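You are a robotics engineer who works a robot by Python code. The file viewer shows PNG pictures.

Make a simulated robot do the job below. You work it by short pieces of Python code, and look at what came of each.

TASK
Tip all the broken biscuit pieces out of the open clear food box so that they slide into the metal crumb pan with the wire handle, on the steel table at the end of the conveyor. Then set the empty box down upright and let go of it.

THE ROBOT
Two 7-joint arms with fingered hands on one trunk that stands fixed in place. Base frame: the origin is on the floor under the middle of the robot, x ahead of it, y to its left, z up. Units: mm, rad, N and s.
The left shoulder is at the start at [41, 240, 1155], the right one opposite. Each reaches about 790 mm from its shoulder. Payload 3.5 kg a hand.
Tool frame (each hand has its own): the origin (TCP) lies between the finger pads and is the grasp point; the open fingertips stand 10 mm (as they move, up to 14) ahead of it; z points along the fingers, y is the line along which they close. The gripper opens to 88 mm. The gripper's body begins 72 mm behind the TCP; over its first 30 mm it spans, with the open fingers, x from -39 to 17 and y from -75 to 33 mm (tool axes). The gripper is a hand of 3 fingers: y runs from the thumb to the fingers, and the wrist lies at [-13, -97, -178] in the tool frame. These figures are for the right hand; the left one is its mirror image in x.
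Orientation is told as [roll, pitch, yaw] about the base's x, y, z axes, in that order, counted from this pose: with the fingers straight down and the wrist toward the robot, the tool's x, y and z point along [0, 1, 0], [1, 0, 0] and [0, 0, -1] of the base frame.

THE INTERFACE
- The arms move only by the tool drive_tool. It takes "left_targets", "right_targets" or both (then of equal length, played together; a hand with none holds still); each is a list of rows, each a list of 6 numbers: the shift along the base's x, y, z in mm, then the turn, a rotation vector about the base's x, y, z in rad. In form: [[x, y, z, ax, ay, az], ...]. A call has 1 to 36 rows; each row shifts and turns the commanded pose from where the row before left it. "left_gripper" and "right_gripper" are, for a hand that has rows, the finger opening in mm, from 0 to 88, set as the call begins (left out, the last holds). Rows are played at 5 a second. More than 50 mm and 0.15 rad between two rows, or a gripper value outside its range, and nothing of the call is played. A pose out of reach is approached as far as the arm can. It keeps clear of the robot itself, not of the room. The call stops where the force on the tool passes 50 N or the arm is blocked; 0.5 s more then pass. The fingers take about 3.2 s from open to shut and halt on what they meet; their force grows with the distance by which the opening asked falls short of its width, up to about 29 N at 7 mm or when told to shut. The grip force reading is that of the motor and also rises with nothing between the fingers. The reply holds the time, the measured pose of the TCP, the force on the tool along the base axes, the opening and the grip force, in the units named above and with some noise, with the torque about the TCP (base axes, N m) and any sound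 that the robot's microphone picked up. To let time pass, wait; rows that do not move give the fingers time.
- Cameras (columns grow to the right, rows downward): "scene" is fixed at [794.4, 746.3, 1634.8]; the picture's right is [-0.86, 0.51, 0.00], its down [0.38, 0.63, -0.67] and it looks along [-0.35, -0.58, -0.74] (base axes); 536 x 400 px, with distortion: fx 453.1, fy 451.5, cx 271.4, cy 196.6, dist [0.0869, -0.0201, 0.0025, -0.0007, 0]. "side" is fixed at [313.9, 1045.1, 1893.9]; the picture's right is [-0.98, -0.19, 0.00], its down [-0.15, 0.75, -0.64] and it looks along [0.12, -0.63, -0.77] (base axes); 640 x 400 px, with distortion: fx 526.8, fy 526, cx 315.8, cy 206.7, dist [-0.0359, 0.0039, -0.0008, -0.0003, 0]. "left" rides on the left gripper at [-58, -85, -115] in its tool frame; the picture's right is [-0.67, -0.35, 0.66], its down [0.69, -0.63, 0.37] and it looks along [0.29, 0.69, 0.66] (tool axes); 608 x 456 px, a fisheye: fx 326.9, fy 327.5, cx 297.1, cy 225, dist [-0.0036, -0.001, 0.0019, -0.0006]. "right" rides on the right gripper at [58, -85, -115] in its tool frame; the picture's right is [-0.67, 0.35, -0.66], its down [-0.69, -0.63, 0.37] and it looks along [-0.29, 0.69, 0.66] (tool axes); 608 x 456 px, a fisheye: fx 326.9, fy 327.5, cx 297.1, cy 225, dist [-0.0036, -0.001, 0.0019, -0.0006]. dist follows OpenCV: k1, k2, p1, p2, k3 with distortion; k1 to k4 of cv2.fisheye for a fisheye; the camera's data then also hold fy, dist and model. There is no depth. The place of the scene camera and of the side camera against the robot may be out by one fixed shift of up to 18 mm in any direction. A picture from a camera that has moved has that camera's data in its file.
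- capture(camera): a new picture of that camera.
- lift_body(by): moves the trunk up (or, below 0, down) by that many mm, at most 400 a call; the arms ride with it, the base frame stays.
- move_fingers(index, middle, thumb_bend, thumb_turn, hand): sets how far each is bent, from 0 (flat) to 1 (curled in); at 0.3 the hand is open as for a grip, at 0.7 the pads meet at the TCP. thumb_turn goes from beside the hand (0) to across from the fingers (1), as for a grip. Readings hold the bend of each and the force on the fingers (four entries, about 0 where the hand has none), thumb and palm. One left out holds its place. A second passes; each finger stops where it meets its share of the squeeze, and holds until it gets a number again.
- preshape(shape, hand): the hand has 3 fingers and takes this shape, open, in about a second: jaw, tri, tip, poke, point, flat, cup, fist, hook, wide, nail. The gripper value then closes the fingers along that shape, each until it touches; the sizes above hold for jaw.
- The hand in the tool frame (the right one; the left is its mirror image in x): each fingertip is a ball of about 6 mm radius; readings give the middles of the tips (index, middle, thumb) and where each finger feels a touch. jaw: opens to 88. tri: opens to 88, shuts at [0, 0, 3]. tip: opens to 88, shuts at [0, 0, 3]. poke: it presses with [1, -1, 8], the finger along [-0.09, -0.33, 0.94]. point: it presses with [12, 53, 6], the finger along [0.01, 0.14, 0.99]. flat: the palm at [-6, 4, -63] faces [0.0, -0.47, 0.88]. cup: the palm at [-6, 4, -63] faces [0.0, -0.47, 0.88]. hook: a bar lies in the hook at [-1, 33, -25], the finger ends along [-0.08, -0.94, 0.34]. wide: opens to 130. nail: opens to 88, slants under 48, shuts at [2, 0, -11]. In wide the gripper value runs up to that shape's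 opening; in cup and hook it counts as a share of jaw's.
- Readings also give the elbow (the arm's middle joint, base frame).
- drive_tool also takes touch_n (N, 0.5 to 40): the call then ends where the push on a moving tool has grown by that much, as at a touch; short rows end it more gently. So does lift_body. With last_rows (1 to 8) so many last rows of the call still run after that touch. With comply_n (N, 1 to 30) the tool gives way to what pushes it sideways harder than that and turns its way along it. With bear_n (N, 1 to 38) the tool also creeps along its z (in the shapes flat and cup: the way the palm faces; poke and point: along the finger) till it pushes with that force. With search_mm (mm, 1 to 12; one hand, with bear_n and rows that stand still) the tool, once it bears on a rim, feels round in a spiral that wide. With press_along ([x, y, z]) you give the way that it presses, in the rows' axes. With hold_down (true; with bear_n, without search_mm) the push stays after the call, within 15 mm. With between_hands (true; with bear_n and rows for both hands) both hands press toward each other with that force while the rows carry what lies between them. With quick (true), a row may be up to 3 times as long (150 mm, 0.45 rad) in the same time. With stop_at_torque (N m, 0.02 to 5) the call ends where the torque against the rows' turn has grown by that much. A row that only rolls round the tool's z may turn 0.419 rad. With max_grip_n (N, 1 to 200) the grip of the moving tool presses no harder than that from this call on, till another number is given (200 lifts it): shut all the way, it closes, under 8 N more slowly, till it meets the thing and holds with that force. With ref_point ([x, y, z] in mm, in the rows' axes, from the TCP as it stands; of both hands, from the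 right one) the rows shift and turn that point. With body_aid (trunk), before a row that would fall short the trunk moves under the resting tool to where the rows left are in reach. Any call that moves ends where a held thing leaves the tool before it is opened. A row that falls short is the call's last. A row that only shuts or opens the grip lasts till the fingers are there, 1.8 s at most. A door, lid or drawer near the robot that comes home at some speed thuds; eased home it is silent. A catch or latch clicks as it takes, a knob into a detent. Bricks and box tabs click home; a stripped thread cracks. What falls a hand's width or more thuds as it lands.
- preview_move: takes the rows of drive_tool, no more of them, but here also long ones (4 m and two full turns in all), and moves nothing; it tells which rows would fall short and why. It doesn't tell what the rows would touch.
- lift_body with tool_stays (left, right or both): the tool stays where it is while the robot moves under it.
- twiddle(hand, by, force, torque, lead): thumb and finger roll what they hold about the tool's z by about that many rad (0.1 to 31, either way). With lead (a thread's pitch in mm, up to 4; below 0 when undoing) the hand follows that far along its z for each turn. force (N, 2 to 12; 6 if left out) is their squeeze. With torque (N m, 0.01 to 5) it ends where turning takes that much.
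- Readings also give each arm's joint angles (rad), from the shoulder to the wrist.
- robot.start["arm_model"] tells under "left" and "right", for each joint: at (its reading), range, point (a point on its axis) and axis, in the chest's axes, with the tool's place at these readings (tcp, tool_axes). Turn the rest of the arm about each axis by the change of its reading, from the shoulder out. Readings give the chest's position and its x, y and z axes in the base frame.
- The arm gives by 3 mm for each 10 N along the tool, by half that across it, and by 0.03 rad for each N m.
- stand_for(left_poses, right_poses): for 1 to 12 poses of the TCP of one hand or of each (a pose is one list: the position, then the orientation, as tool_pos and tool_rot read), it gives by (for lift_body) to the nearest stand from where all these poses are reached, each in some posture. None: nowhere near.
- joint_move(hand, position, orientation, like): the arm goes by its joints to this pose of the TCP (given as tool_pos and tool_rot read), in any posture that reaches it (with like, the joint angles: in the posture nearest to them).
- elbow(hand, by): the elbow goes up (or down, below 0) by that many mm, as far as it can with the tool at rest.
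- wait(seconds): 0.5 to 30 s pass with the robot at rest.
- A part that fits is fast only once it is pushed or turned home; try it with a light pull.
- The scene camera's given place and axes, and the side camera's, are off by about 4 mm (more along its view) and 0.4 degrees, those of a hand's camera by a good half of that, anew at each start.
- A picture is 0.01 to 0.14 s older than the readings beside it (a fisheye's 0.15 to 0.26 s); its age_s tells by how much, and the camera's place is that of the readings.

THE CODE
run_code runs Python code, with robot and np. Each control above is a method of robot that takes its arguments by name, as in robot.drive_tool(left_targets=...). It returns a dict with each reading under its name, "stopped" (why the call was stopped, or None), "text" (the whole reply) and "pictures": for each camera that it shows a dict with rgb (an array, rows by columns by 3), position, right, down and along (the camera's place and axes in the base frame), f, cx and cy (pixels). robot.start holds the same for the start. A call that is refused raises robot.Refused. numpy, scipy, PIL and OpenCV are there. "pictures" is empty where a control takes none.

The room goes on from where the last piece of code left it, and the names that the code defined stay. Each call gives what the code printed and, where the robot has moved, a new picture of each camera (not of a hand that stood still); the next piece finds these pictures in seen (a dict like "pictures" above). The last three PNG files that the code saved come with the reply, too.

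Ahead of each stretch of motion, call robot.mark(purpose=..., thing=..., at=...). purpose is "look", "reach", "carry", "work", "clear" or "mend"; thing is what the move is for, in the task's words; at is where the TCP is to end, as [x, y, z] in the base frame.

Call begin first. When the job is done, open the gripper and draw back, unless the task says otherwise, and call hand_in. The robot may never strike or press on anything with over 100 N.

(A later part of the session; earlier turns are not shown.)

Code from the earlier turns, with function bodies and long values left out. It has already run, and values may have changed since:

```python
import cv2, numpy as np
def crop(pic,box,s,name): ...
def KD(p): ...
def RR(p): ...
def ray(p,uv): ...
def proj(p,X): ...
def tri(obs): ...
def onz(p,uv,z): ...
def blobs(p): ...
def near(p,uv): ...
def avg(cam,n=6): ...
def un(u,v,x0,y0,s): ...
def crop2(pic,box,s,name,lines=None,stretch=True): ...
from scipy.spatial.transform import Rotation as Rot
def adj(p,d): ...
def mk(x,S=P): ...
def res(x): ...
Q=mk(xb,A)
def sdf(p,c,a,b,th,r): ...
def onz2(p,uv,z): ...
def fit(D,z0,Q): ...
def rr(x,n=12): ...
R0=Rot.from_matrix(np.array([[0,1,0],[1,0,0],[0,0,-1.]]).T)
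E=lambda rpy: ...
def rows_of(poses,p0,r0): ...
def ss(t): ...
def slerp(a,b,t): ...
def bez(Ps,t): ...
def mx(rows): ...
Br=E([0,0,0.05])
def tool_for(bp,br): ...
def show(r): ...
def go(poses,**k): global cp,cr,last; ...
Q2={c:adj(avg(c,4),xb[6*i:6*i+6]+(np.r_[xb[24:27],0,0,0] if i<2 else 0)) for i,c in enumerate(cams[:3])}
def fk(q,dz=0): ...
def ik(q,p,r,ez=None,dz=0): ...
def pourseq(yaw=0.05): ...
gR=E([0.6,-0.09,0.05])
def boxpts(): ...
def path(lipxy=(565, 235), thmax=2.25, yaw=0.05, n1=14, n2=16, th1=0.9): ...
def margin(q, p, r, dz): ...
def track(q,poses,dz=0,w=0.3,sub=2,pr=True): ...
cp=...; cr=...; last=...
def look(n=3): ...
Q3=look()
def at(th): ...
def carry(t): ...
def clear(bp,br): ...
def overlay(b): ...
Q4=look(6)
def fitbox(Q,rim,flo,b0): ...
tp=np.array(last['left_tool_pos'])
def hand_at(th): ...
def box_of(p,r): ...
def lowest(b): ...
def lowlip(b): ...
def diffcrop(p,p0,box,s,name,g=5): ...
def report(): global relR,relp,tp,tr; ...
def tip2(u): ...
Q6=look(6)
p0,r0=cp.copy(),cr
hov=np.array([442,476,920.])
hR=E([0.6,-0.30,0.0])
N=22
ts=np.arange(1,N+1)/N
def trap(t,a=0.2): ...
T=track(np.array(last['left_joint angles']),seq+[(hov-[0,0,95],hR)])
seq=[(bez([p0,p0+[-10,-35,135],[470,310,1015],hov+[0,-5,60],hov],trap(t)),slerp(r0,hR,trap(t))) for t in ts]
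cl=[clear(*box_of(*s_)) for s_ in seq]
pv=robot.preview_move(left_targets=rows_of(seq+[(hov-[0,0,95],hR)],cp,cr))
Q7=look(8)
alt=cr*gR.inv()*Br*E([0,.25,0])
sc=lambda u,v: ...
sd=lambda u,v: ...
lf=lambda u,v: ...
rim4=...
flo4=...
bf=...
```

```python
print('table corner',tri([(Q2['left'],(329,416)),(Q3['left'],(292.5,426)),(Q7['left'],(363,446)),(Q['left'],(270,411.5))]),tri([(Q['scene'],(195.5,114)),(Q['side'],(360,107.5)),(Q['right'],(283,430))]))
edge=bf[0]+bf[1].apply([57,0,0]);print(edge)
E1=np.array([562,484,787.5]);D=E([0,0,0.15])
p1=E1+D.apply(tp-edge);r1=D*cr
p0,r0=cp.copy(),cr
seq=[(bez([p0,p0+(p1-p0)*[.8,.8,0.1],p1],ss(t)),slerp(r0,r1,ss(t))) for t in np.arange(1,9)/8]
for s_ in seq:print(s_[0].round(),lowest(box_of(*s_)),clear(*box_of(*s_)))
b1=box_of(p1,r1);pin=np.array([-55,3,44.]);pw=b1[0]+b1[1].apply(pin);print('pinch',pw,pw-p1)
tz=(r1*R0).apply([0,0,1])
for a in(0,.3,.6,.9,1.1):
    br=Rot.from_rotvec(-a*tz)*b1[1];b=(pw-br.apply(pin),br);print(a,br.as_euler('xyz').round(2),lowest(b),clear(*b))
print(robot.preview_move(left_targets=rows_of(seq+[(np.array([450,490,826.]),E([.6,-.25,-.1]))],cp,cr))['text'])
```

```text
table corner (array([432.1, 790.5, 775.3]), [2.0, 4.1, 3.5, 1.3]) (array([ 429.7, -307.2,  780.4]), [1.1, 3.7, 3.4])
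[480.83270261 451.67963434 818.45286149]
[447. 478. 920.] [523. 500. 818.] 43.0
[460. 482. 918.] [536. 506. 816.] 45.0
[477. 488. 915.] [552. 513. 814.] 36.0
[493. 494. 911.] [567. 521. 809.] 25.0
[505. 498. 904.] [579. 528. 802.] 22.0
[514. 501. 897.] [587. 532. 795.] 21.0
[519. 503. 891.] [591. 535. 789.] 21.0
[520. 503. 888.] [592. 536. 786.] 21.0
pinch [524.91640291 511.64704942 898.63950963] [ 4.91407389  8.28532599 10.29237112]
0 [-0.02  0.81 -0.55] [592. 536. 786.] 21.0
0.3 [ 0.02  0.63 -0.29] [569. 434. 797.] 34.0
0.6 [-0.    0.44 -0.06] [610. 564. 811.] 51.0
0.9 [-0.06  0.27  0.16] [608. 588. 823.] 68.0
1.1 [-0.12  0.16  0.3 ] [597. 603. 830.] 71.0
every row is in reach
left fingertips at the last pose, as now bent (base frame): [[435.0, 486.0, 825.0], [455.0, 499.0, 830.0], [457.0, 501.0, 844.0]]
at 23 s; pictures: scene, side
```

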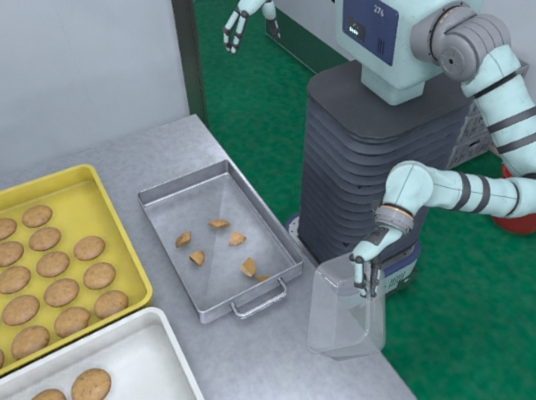

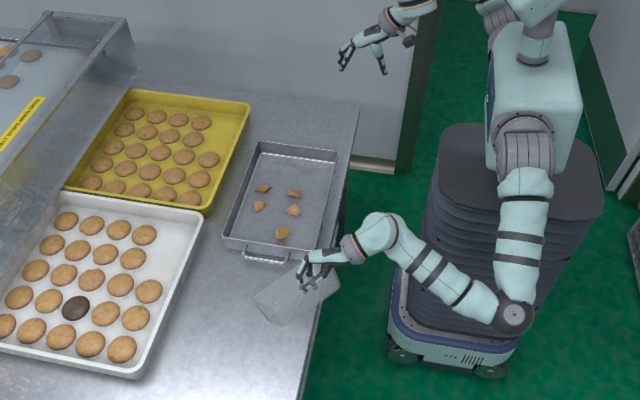

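```python
E1=np.array([572,490,785.]);D=E([0,0,0.1])
p1=E1+D.apply(tp-edge);r1=D*cr
seq=[(bez([p0,p0+(p1-p0)*[.8,.8,0.1],p1],ss(t)),slerp(r0,r1,ss(t))) for t in np.arange(1,10)/9]
print([clear(*box_of(*s_)) for s_ in seq])
robot.mark(purpose='carry',thing='empty clear food box',at=[460,492,826])
go(seq)
Q8=look(6);b_=box_of(cp,cr)
crop2(Q8['scene'],(250,250,410,400),6,'a.png',overlay(b_),False)
crop2(Q8['left'],(200,30,590,420),2,'c.png',overlay(b_),False)
```

```text
[np.float64(43.0), np.float64(47.0), np.float64(39.0), np.float64(29.0), np.float64(25.0), np.float64(26.0), np.float64(26.0), np.float64(27.0), np.float64(27.0)]
(9, np.float64(18.5), np.float64(0.017))
stopped None
time_s: 25.1
left_tool_pos: [529.1, 511.2, 885.7]
left_tool_rot: [0.601, -0.298, 0.098]
left_force: [0.6, 1.0, -1.3]
left_moment: [0.02, 0.0, -0.03]
left_gripper_width: 0.2
left_grip_force: 29.5
left_shape: jaw
left_bend: [0.78, 0.7, 0.73, 1.0]
left_finger forces: [5.5, 26.9, 0.1, 0.0, 33.8, 0.1]
left_fingertips: [[-3.7, -13.5, -5.6], [9.0, 5.3, 2.8], [17.8, 10.7, -6.8]]
left_touch: [[0.6, -14.2, -7.0], [12.9, 19.5, -12.1], [15.6, 11.2, -6.5]]
left_joint angles: [0.255, 0.878, -0.054, 1.803, 0.374, -1.328, 0.759]
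left_elbow: [123.1, 465.6, 964.6]
left joints allow a turn about the tool's z of: [4.887, -2.443]
trunk travel left (down, up): [-233.0, 222.0]
chest position: [12.7, 1.9, 1157.0]
chest axes: [[0.9911, -0.0002, -0.1333], [0.0, 1.0, -0.0015], [0.1333, 0.0015, 0.9911]]
at 25 s; pictures: scene, left, side, a.png, c.png
```

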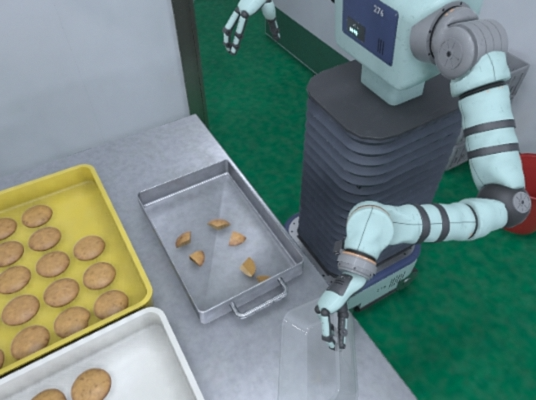

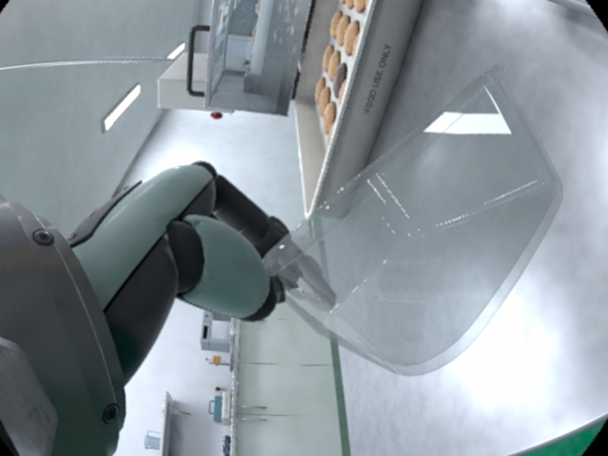

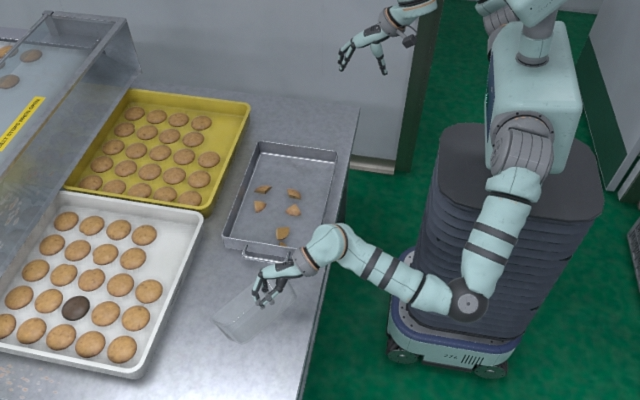

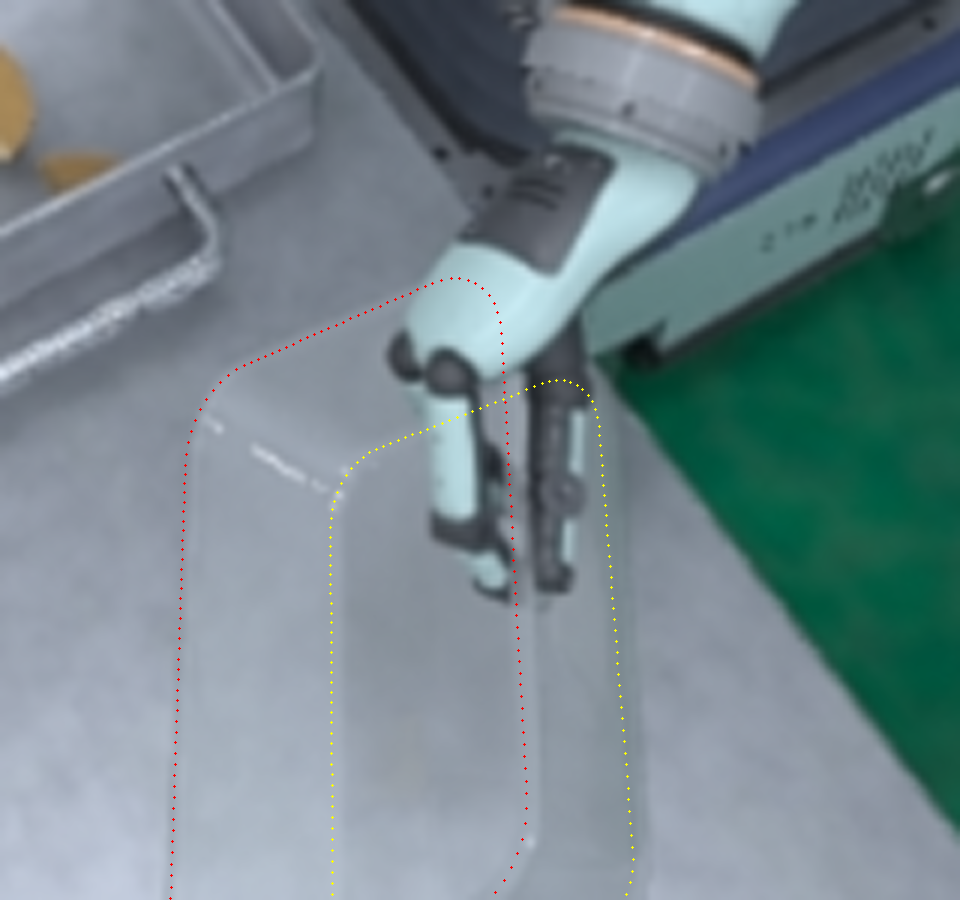

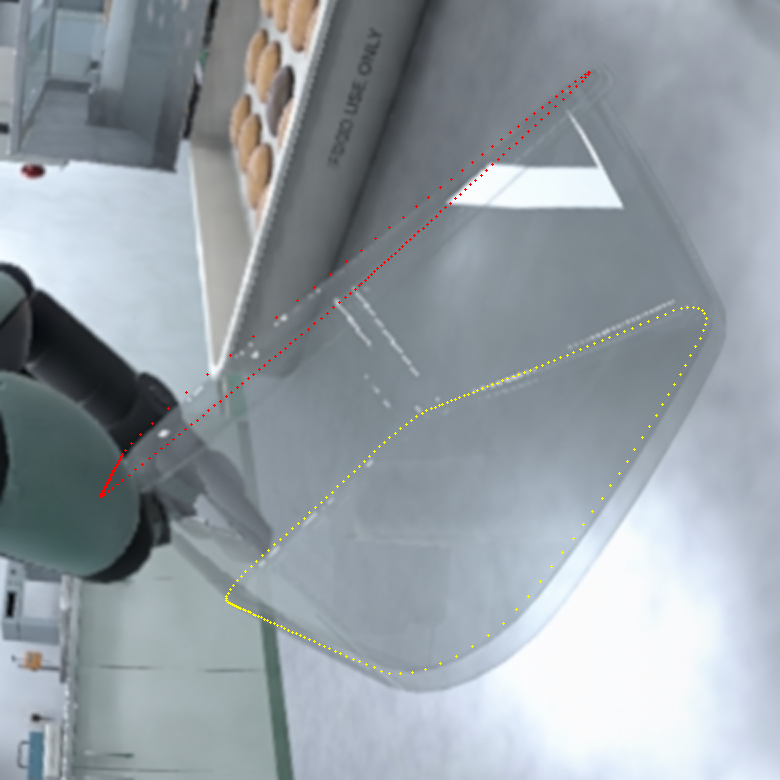

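```python
pA,rA=cp.copy(),cr;pB=np.array([460,492,826.]);rB=E([0.6,-0.25,-0.05])
def arc(u):
    a0,a1=np.radians(65),np.radians(20);a=a0+(a1-a0)*u
    h=(np.cos(a)-np.cos(a0))/(np.cos(a1)-np.cos(a0));v=(np.sin(a)-np.sin(a0))/(np.sin(a1)-np.sin(a0))
    return pA+(pB-pA)*[h,h,v],slerp(rA,rB,u)
go([arc(u) for u in np.linspace(0,0.6,11)[1:]],max_grip_n=12,touch_n=10)
Q9=look(6)
diffcrop(Q9['scene'],Q4['scene'],(250,250,410,400),6,'a.png',4)
diffcrop(Q9['side'],Q4['side'],(205,245,335,370),7,'b.png',4)
crop2(Q9['left'],(200,0,590,420),2,'c.png',None,False)
```

```text
(10, np.float64(6.4), np.float64(0.009))
stopped None
time_s: 27.9
left_tool_pos: [479.1, 497.6, 855.4]
left_tool_rot: [0.597, -0.274, 0.015]
left_force: [0.2, 0.6, 2.2]
left_moment: [-0.09, -0.14, 0.02]
left_gripper_width: 0.2
left_grip_force: 12.3
left_shape: jaw
left_bend: [0.73, 0.68, 0.7, 1.0]
left_finger forces: [7.6, 8.9, 0.1, 0.1, 17.2, 0.1]
left_fingertips: [[-3.3, -4.1, 1.5], [8.3, 6.5, 5.5], [16.5, 1.8, -2.3]]
left_touch: [[-1.2, -5.2, 0.5], [11.6, 4.2, 3.9], [14.9, 5.4, -1.5]]
left_joint angles: [0.051, 0.913, -0.04, 1.944, 0.342, -1.229, 0.768]
left_elbow: [67.6, 478.8, 966.2]
left joints allow a turn about the tool's z of: [5.061, -2.793]
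trunk travel left (down, up): [-233.0, 222.0]
chest position: [12.9, 1.8, 1155.4]
chest axes: [[0.9912, -0.0002, -0.1324], [0.0, 1.0, -0.0014], [0.1324, 0.0014, 0.9912]]
at 28 s; pictures: scene, left, side, a.png, b.png, c.png
```

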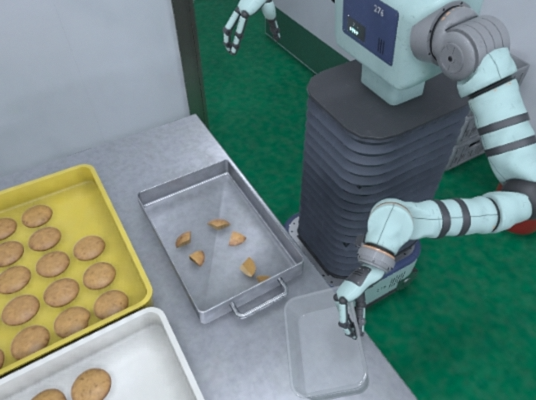

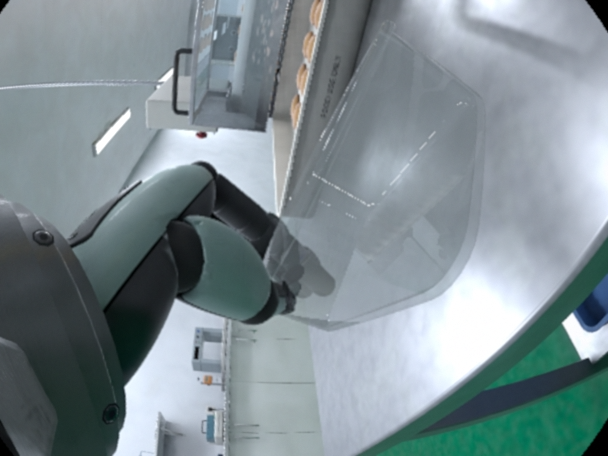

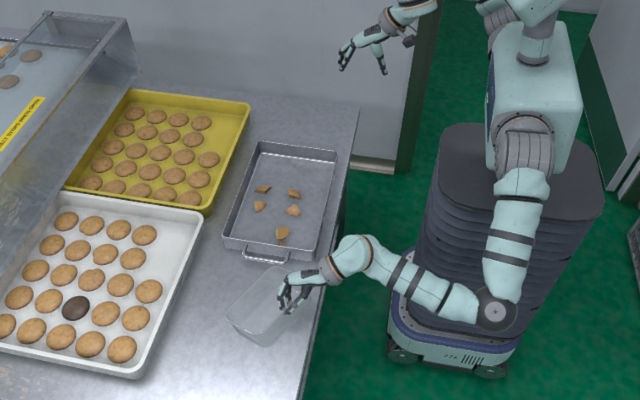

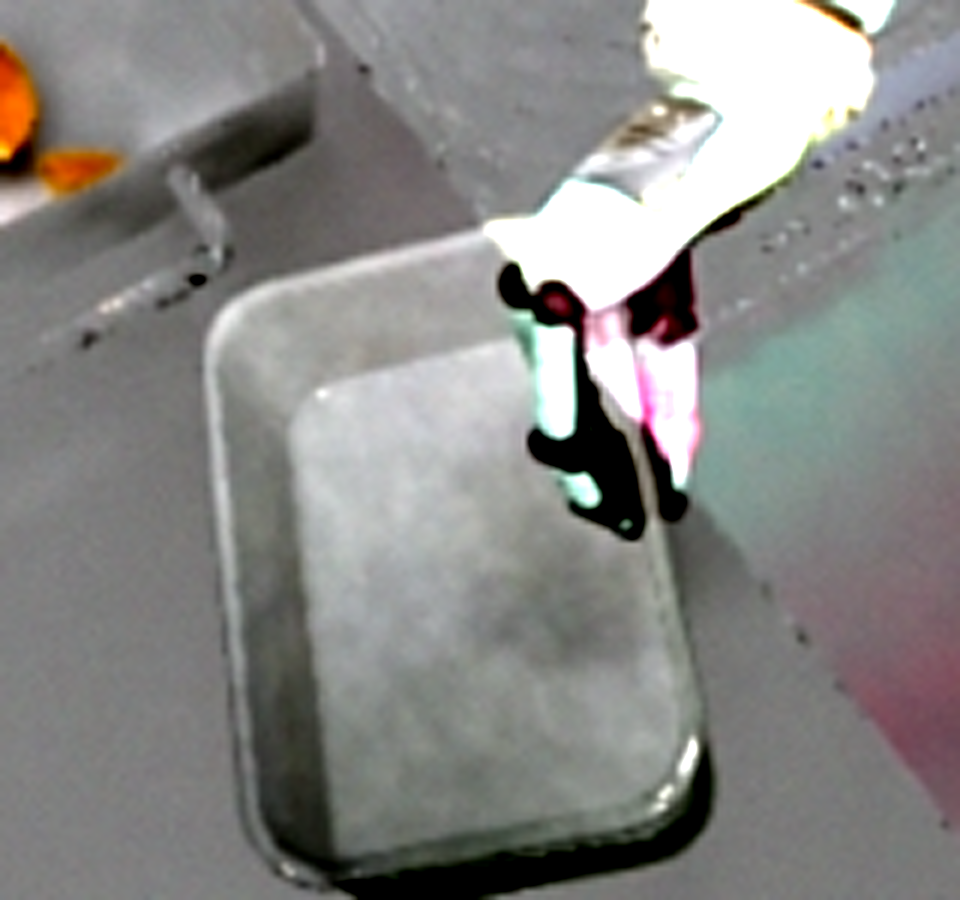

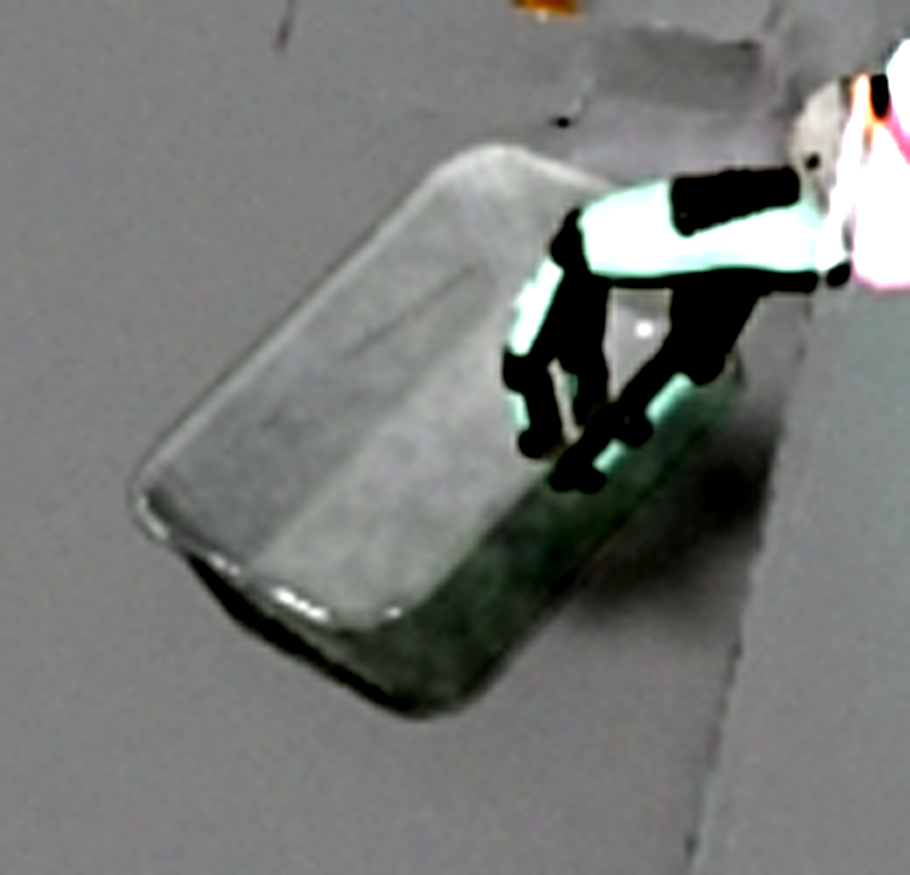

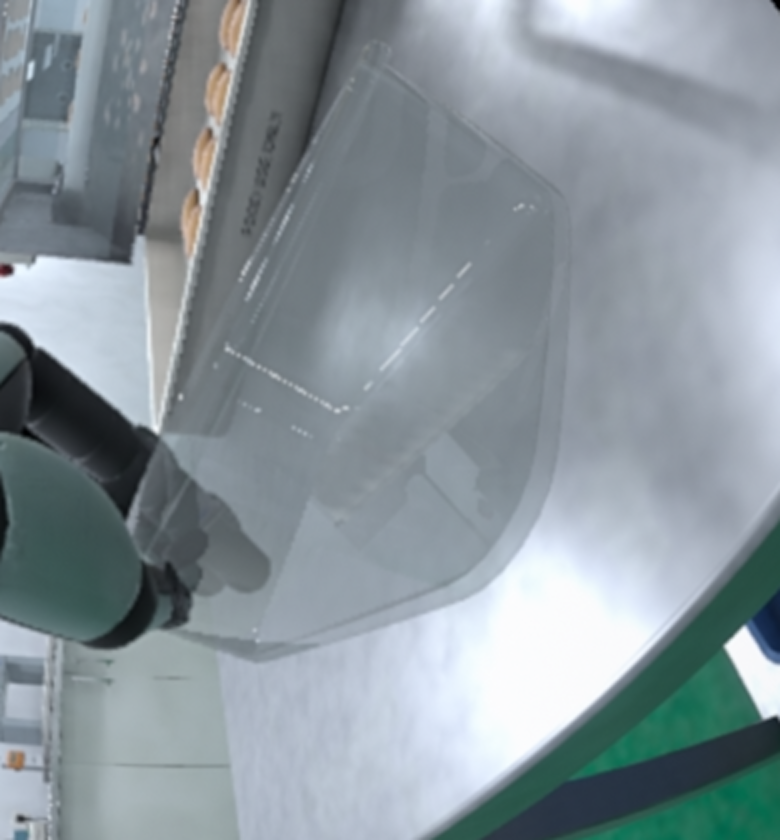

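```python
sc=lambda u,v:un(u,v,250,250,6); sd=lambda u,v:un(u,v,205,245,7); lf=lambda u,v:un(u,v,200,0,2)
rim5={'scene':[sc(*a) for a in[(470,240),(370,266),(260,295),(212,360),(222,520),(235,680),(250,820),(295,872),(480,848),(620,820),(668,797),(695,745),(680,640),(655,520)]],
'side':[sd(*a) for a in[(580,182),(495,150),(430,185),(300,320),(190,430),(140,497),(225,568),(300,603),(392,614),(480,535),(530,480)]],
'left':[lf(*a) for a in[(352,82),(245,268),(180,398)]]}
flo5={'scene':[sc(*a) for a in[(480,350),(322,394),(293,450),(310,620),(330,800)]],'side':[sd(*a) for a in[(280,535),(400,410),(480,330)]],'left':[lf(*a) for a in[(522,207),(462,272),(375,378),(555,300),(540,450),(490,550),(260,636)]]}
r_=E([0,.35,-.5]);bf=fitbox(Q9,rim5,flo5,(cp-r_.apply([-50,0,40]),r_));bf=fitbox(Q9,rim5,flo5,bf);print(bf[1].as_euler('xyz'));report()
crop2(Q9['scene'],(250,250,410,400),6,'a.png',overlay(bf),False)
crop2(Q9['left'],(200,0,590,420),2,'c.png',overlay(bf),False)
```

```text
rms 0.48
rms 0.48
[-0.00125431  0.38628166 -0.47254501]
[515.85928562 490.84239673 803.94033268] axes (rows x,y,z) [[ 0.82 -0.42 -0.38]
 [ 0.45  0.89 -0.  ]
 [ 0.34 -0.17  0.93]] sag [ 0.05146601  0.55986377 -0.49013629] tcp in box [-52.55557803 -10.75693597  34.16441406] lowest [590. 520. 782.] lip [617. 510. 833.] clear 13.0
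left_fingertips [[-52.7 -13.9  29.7]
 [-52.5   1.   36.2]
 [-63.2  -0.5  42. ]]
left_touch [[-55.2 -13.6  30.4]
 [-56.7   1.1  37.1]
 [-59.5   0.6  42.9]]
at 28 s; pictures: a.png, c.png
```

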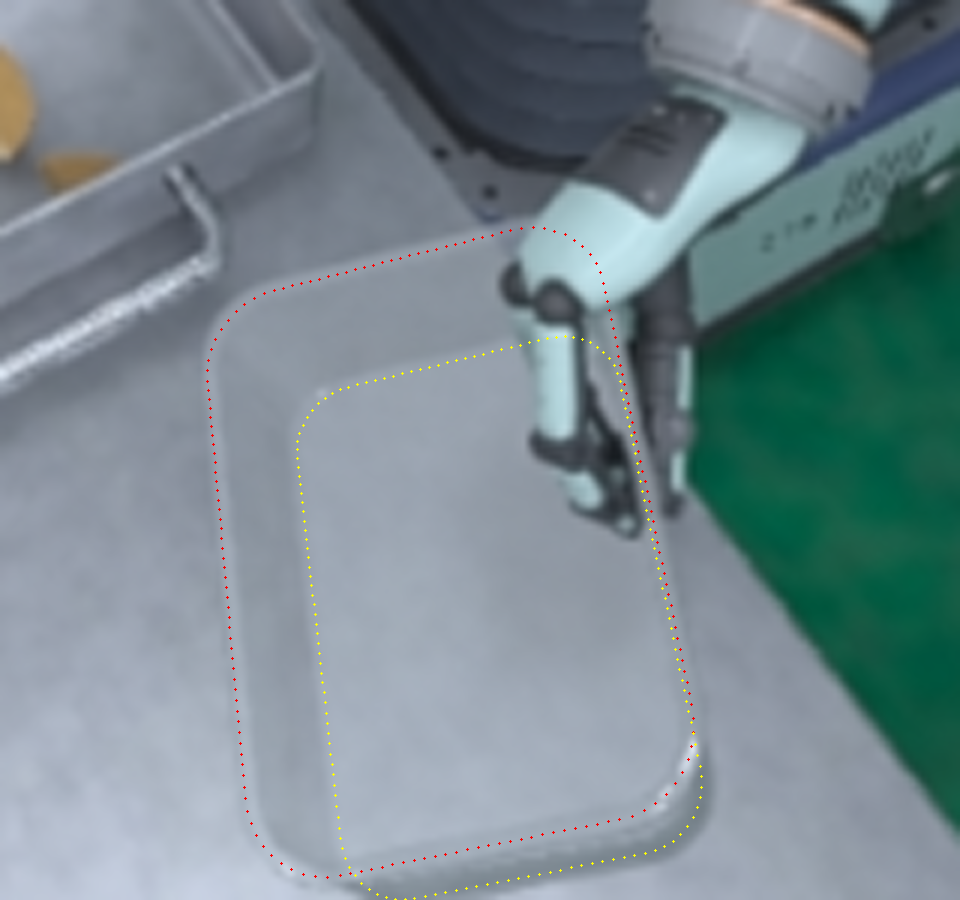

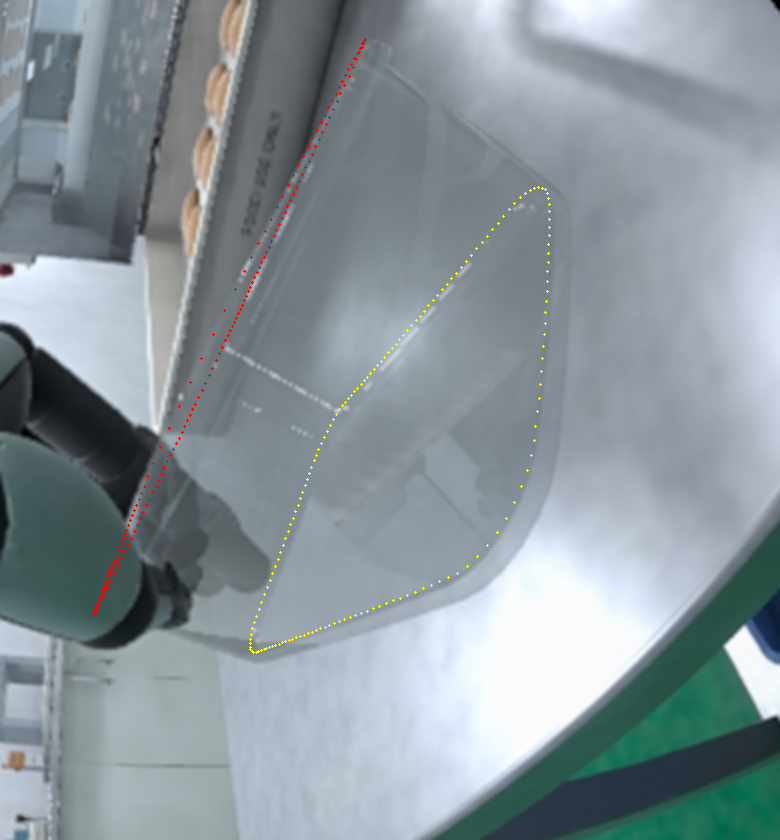

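```python
pA,rA=cp.copy(),cr;pB=np.array([459,495,818.]);rB=E([0.6,-0.16,0.12])
seq=[(bez([pA,pA+[-14,-1,-17],pB],u),slerp(rA,rB,u)) for u in [trap(t,.25) for t in np.arange(1,11)/10]]
robot.mark(purpose='carry',thing='empty clear food box',at=[459,495,818])
go(seq,max_grip_n=8,touch_n=6)
Q10=look(6)
diffcrop(Q10['scene'],Q4['scene'],(250,250,410,400),6,'a.png',4)
diffcrop(Q10['side'],Q4['side'],(205,245,335,370),7,'b.png',4)
crop2(Q10['left'],(200,0,590,420),2,'c.png',None,False)
```

```text
(10, np.float64(5.8), np.float64(0.021))
stopped None
time_s: 30.6
left_tool_pos: [458.8, 494.2, 818.5]
left_tool_rot: [0.597, -0.169, 0.118]
left_force: [-0.2, -0.4, 2.4]
left_moment: [-0.07, -0.22, -0.12]
left_gripper_width: 0.2
left_grip_force: 8.3
left_shape: jaw
left_bend: [0.7, 0.66, 0.7, 1.0]
left_finger forces: [10.1, 2.6, 0.1, 0.0, 13.0, 0.0]
left_fingertips: [[-4.4, 3.8, 4.4], [8.8, 8.2, 5.2], [11.2, -3.8, 1.3]]
left_touch: [[-3.0, -0.3, 3.5], [10.4, 4.1, 6.1], [5.5, -7.8, -21.6]]
left_joint angles: [0.063, 0.824, -0.072, 1.915, 0.34, -1.389, 0.808]
left_elbow: [70.9, 459.2, 943.8]
left joints allow a turn about the tool's z of: [5.061, -2.618]
trunk travel left (down, up): [-233.0, 222.0]
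chest position: [12.9, 1.4, 1155.4]
chest axes: [[0.9912, -0.0001, -0.1323], [0.0, 1.0, -0.001], [0.1323, 0.001, 0.9912]]
at 31 s; pictures: scene, left, side, a.png, b.png, c.png
```

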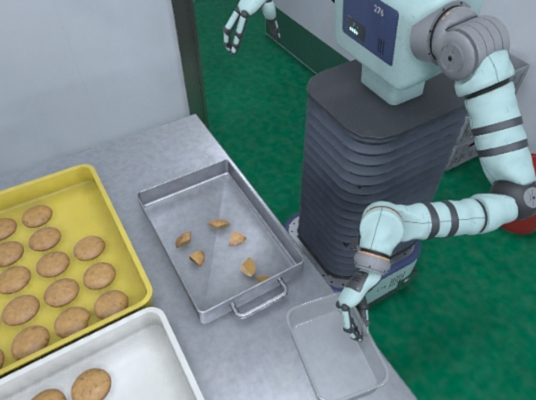

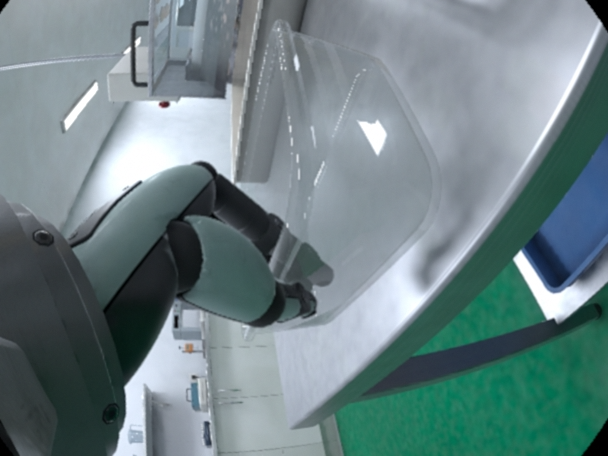

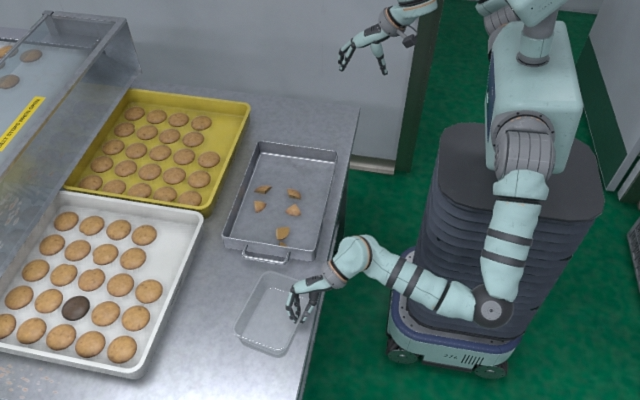

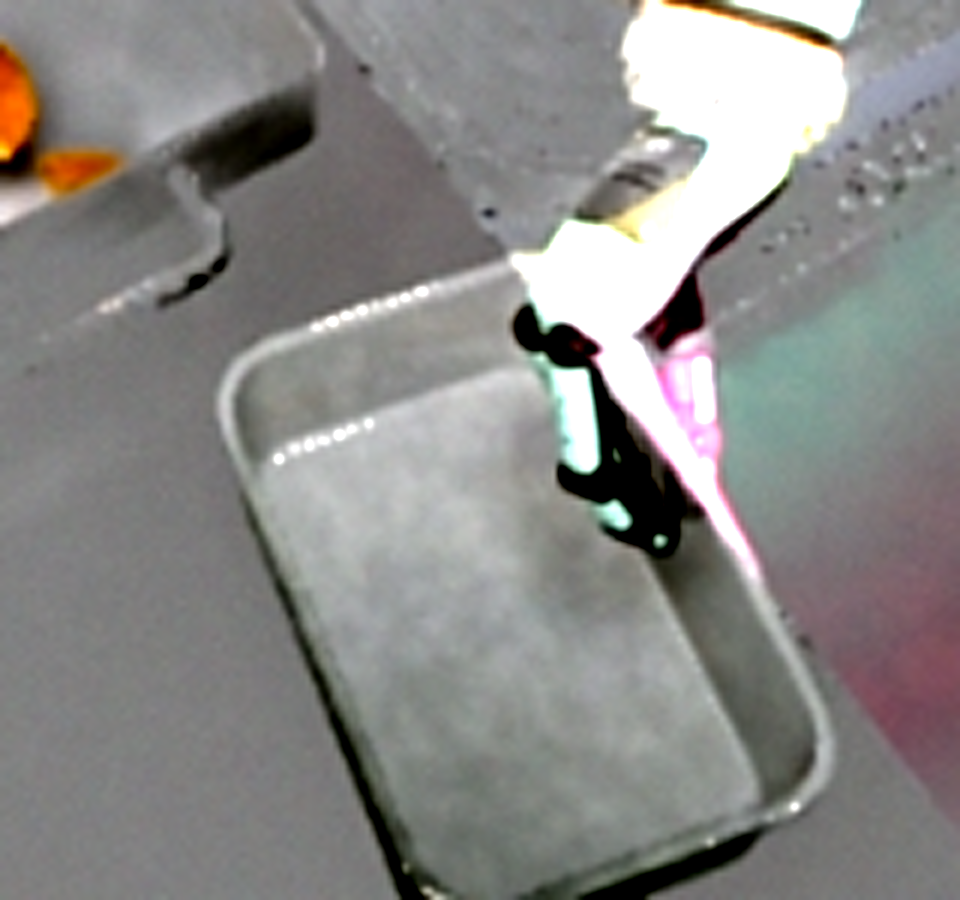

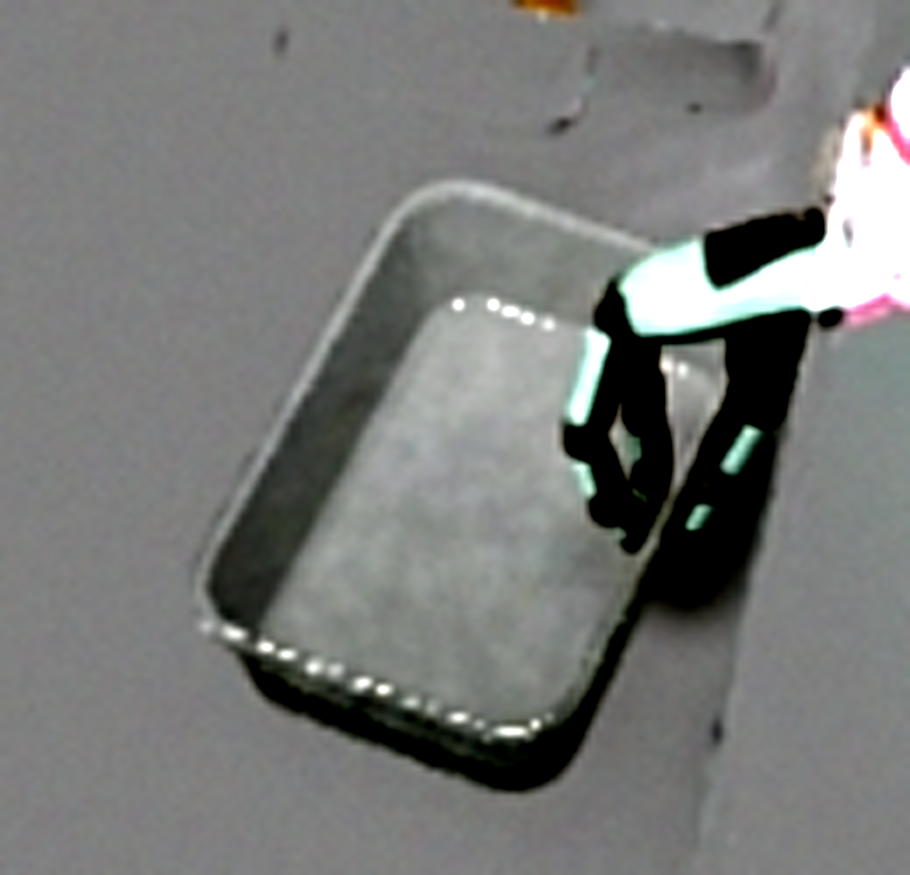

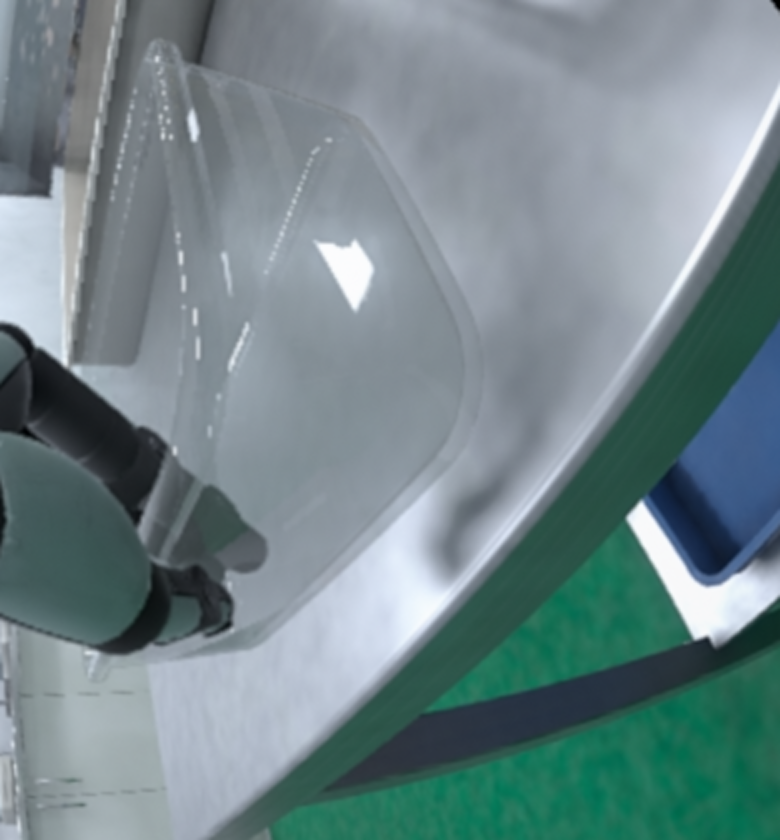

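```python
rim6={'scene':[sc(*a) for a in[(490,272),(420,292),(320,326),(250,358),(226,415),(300,620),(415,880),(710,840),(793,807),(822,745),(770,615),(700,490)]],
'side':[sd(*a) for a in[(620,242),(520,205),(455,187),(400,215),(320,360),(250,490),(207,585),(232,634),(365,684),(460,718),(512,733),(565,705),(640,575)]],
'left':[lf(*a) for a in[(160,50),(165,120),(181,255),(196,335),(118,180),(90,330)]]}
flo6={'scene':[sc(*a) for a in[(280,458),(368,424),(500,370),(690,640),(750,770)]],'side':[sd(*a) for a in[(458,304),(510,312),(549,324),(370,435),(280,600)]],'left':[lf(*a) for a in[(318,150),(275,260),(462,370),(420,255),(400,495)]]}
r_=E([0,0,-.25]);bf=fitbox(Q10,rim6,flo6,(cp-r_.apply([-55,-5,36]),r_));bf=fitbox(Q10,rim6,flo6,bf);print(bf[1].as_euler('xyz'));report()
if np.abs(bf[1].as_euler('xyz')[:2]).max()<0.05:
    robot.mark(purpose='clear',thing='empty clear food box',at=[405,462,985])
    go([(cp,cr)],left_gripper=42)
```

```text
rms 0.47
rms 0.47
[ 0.00692151  0.02811318 -0.20189357]
[514.3737326  495.99114779 786.04455317] axes (rows x,y,z) [[ 0.98 -0.2  -0.03]
 [ 0.2   0.98  0.01]
 [ 0.03 -0.01  1.  ]] sag [ 0.001659    0.10556716 -0.31987992] tcp in box [-54.97671803 -12.68434245  31.01083562] lowest [555. 418. 784.] lip [564. 414. 842.] clear 32.0
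left_fingertips [[-49.9 -12.3  25.8]
 [-50.7  -0.5  33.1]
 [-62.6  -4.6  35.2]]
left_touch [[-54.2 -13.1  26.5]
 [-55.1  -0.   32.4]
 [-63.8 -23.3  50.2]]
(1, np.float64(0.0), np.float64(0.0))
stopped None
time_s: 32.2
left_tool_pos: [459.6, 494.7, 818.0]
left_tool_rot: [0.601, -0.164, 0.12]
left_force: [-0.1, 0.7, -0.1]
left_mean force: [-0.28, -0.22, 0.2]
left_moment: [-0.02, 0.0, 0.02]
left_gripper_width: 41.6
left_grip_force: 0.0
left_shape: jaw
left_bend: [0.51, 0.51, 0.5, 1.0]
left_finger forces: [0.0, 0.0, 0.1, 0.1, 0.1, 0.0]
left_fingertips: [[-4.9, 27.2, 2.9], [9.3, 27.2, 2.9], [0.4, -28.1, 2.3]]
left_joint angles: [0.066, 0.822, -0.073, 1.911, 0.344, -1.4, 0.806]
left_elbow: [68.9, 459.6, 943.7]
left joints allow a turn about the tool's z of: [5.061, -2.618]
trunk travel left (down, up): [-233.0, 222.0]
chest position: [13.2, 1.7, 1155.4]
chest axes: [[0.9912, -0.0002, -0.1327], [0.0, 1.0, -0.0013], [0.1327, 0.0013, 0.9912]]
at 32 s; pictures: scene, left, side
```

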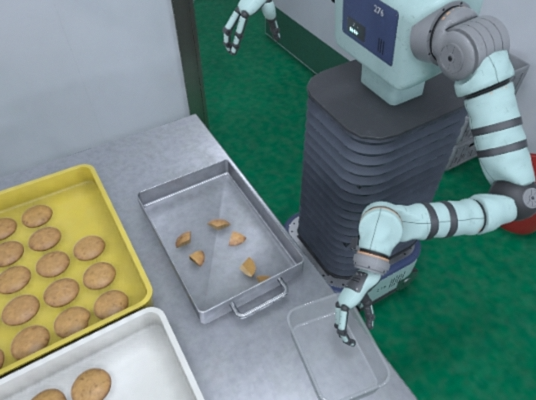

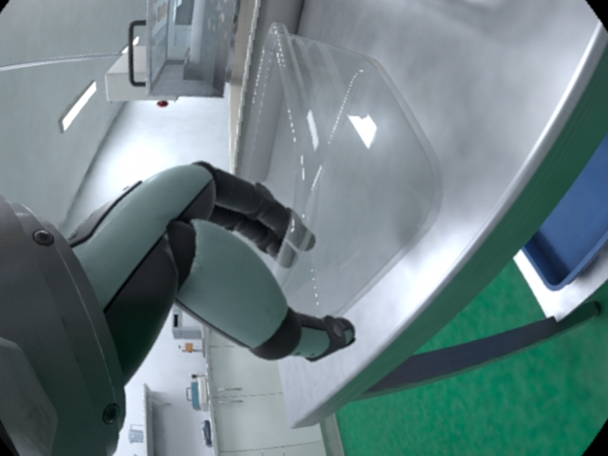

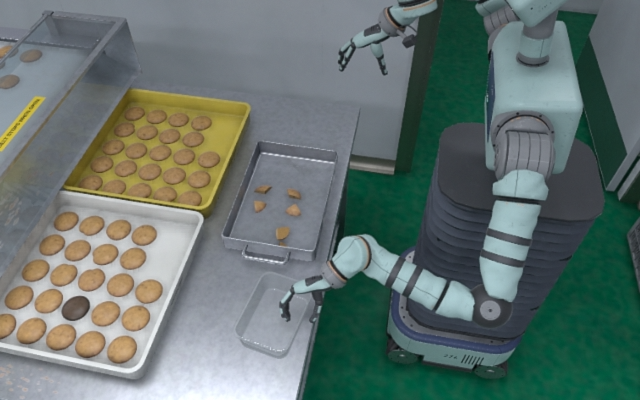

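```python
pA,rA=cp.copy(),cr;pB=np.array([420,475,985.]);rB=E([0.35,-0.1,0.08])
seq=[(bez([pA,pA+[-8,0,100],pB],ss(t)),slerp(rA,rB,ss(t)**2)) for t in np.arange(1,9)/8]
pv=robot.preview_move(left_targets=rows_of(seq,cp,cr));print(pv['text'])
if 'every row is in reach' in pv['text']:
    robot.mark(purpose='clear',thing='empty clear food box',at=[420,475,985])
    go(seq,left_gripper=88)
Q11=look(5)
b_=(np.array([514,496,784.]),E([0,0,-.2]))
crop2(Q11['scene'],(125,145,410,400),4,'a.png',overlay(b_),False)
crop2(Q11['side'],(205,130,350,370),4,'b.png',overlay(b_),False)
crop2(avg('right',2),(0,30,280,350),3,'c.png',None,False)
```

```text
every row is in reach
left fingertips at the last pose, as now bent (base frame): [[448.0, 474.0, 983.0], [446.0, 487.0, 988.0], [392.0, 475.0, 980.0]]
(8, np.float64(32.5), np.float64(0.065))
stopped None
time_s: 34.3
left_tool_pos: [420.6, 474.2, 984.7]
left_tool_rot: [0.348, -0.097, 0.078]
left_force: [0.2, -0.1, 0.0]
left_moment: [0.02, -0.05, -0.06]
left_gripper_width: 82.6
left_grip_force: 0.0
left_shape: jaw
left_bend: [0.3, 0.3, 0.34, 0.97]
left_finger forces: [0.1, 0.0, 0.0, 0.0, 0.1, 0.0]
left_fingertips: [[-4.4, 49.1, 1.6], [8.8, 50.2, 3.6], [0.1, -49.7, 1.0]]
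left_joint angles: [0.075, 1.042, 0.38, 2.222, 1.267, -1.894, 0.881]
left_elbow: [74.4, 505.2, 1008.3]
left joints allow a turn about the tool's z of: [4.887, -3.142]
trunk travel left (down, up): [-233.0, 222.0]
chest position: [13.0, 1.9, 1155.9]
chest axes: [[0.9912, -0.0002, -0.1321], [0.0, 1.0, -0.0015], [0.1321, 0.0015, 0.9912]]
at 34 s; pictures: scene, left, side, a.png, b.png, c.png
```

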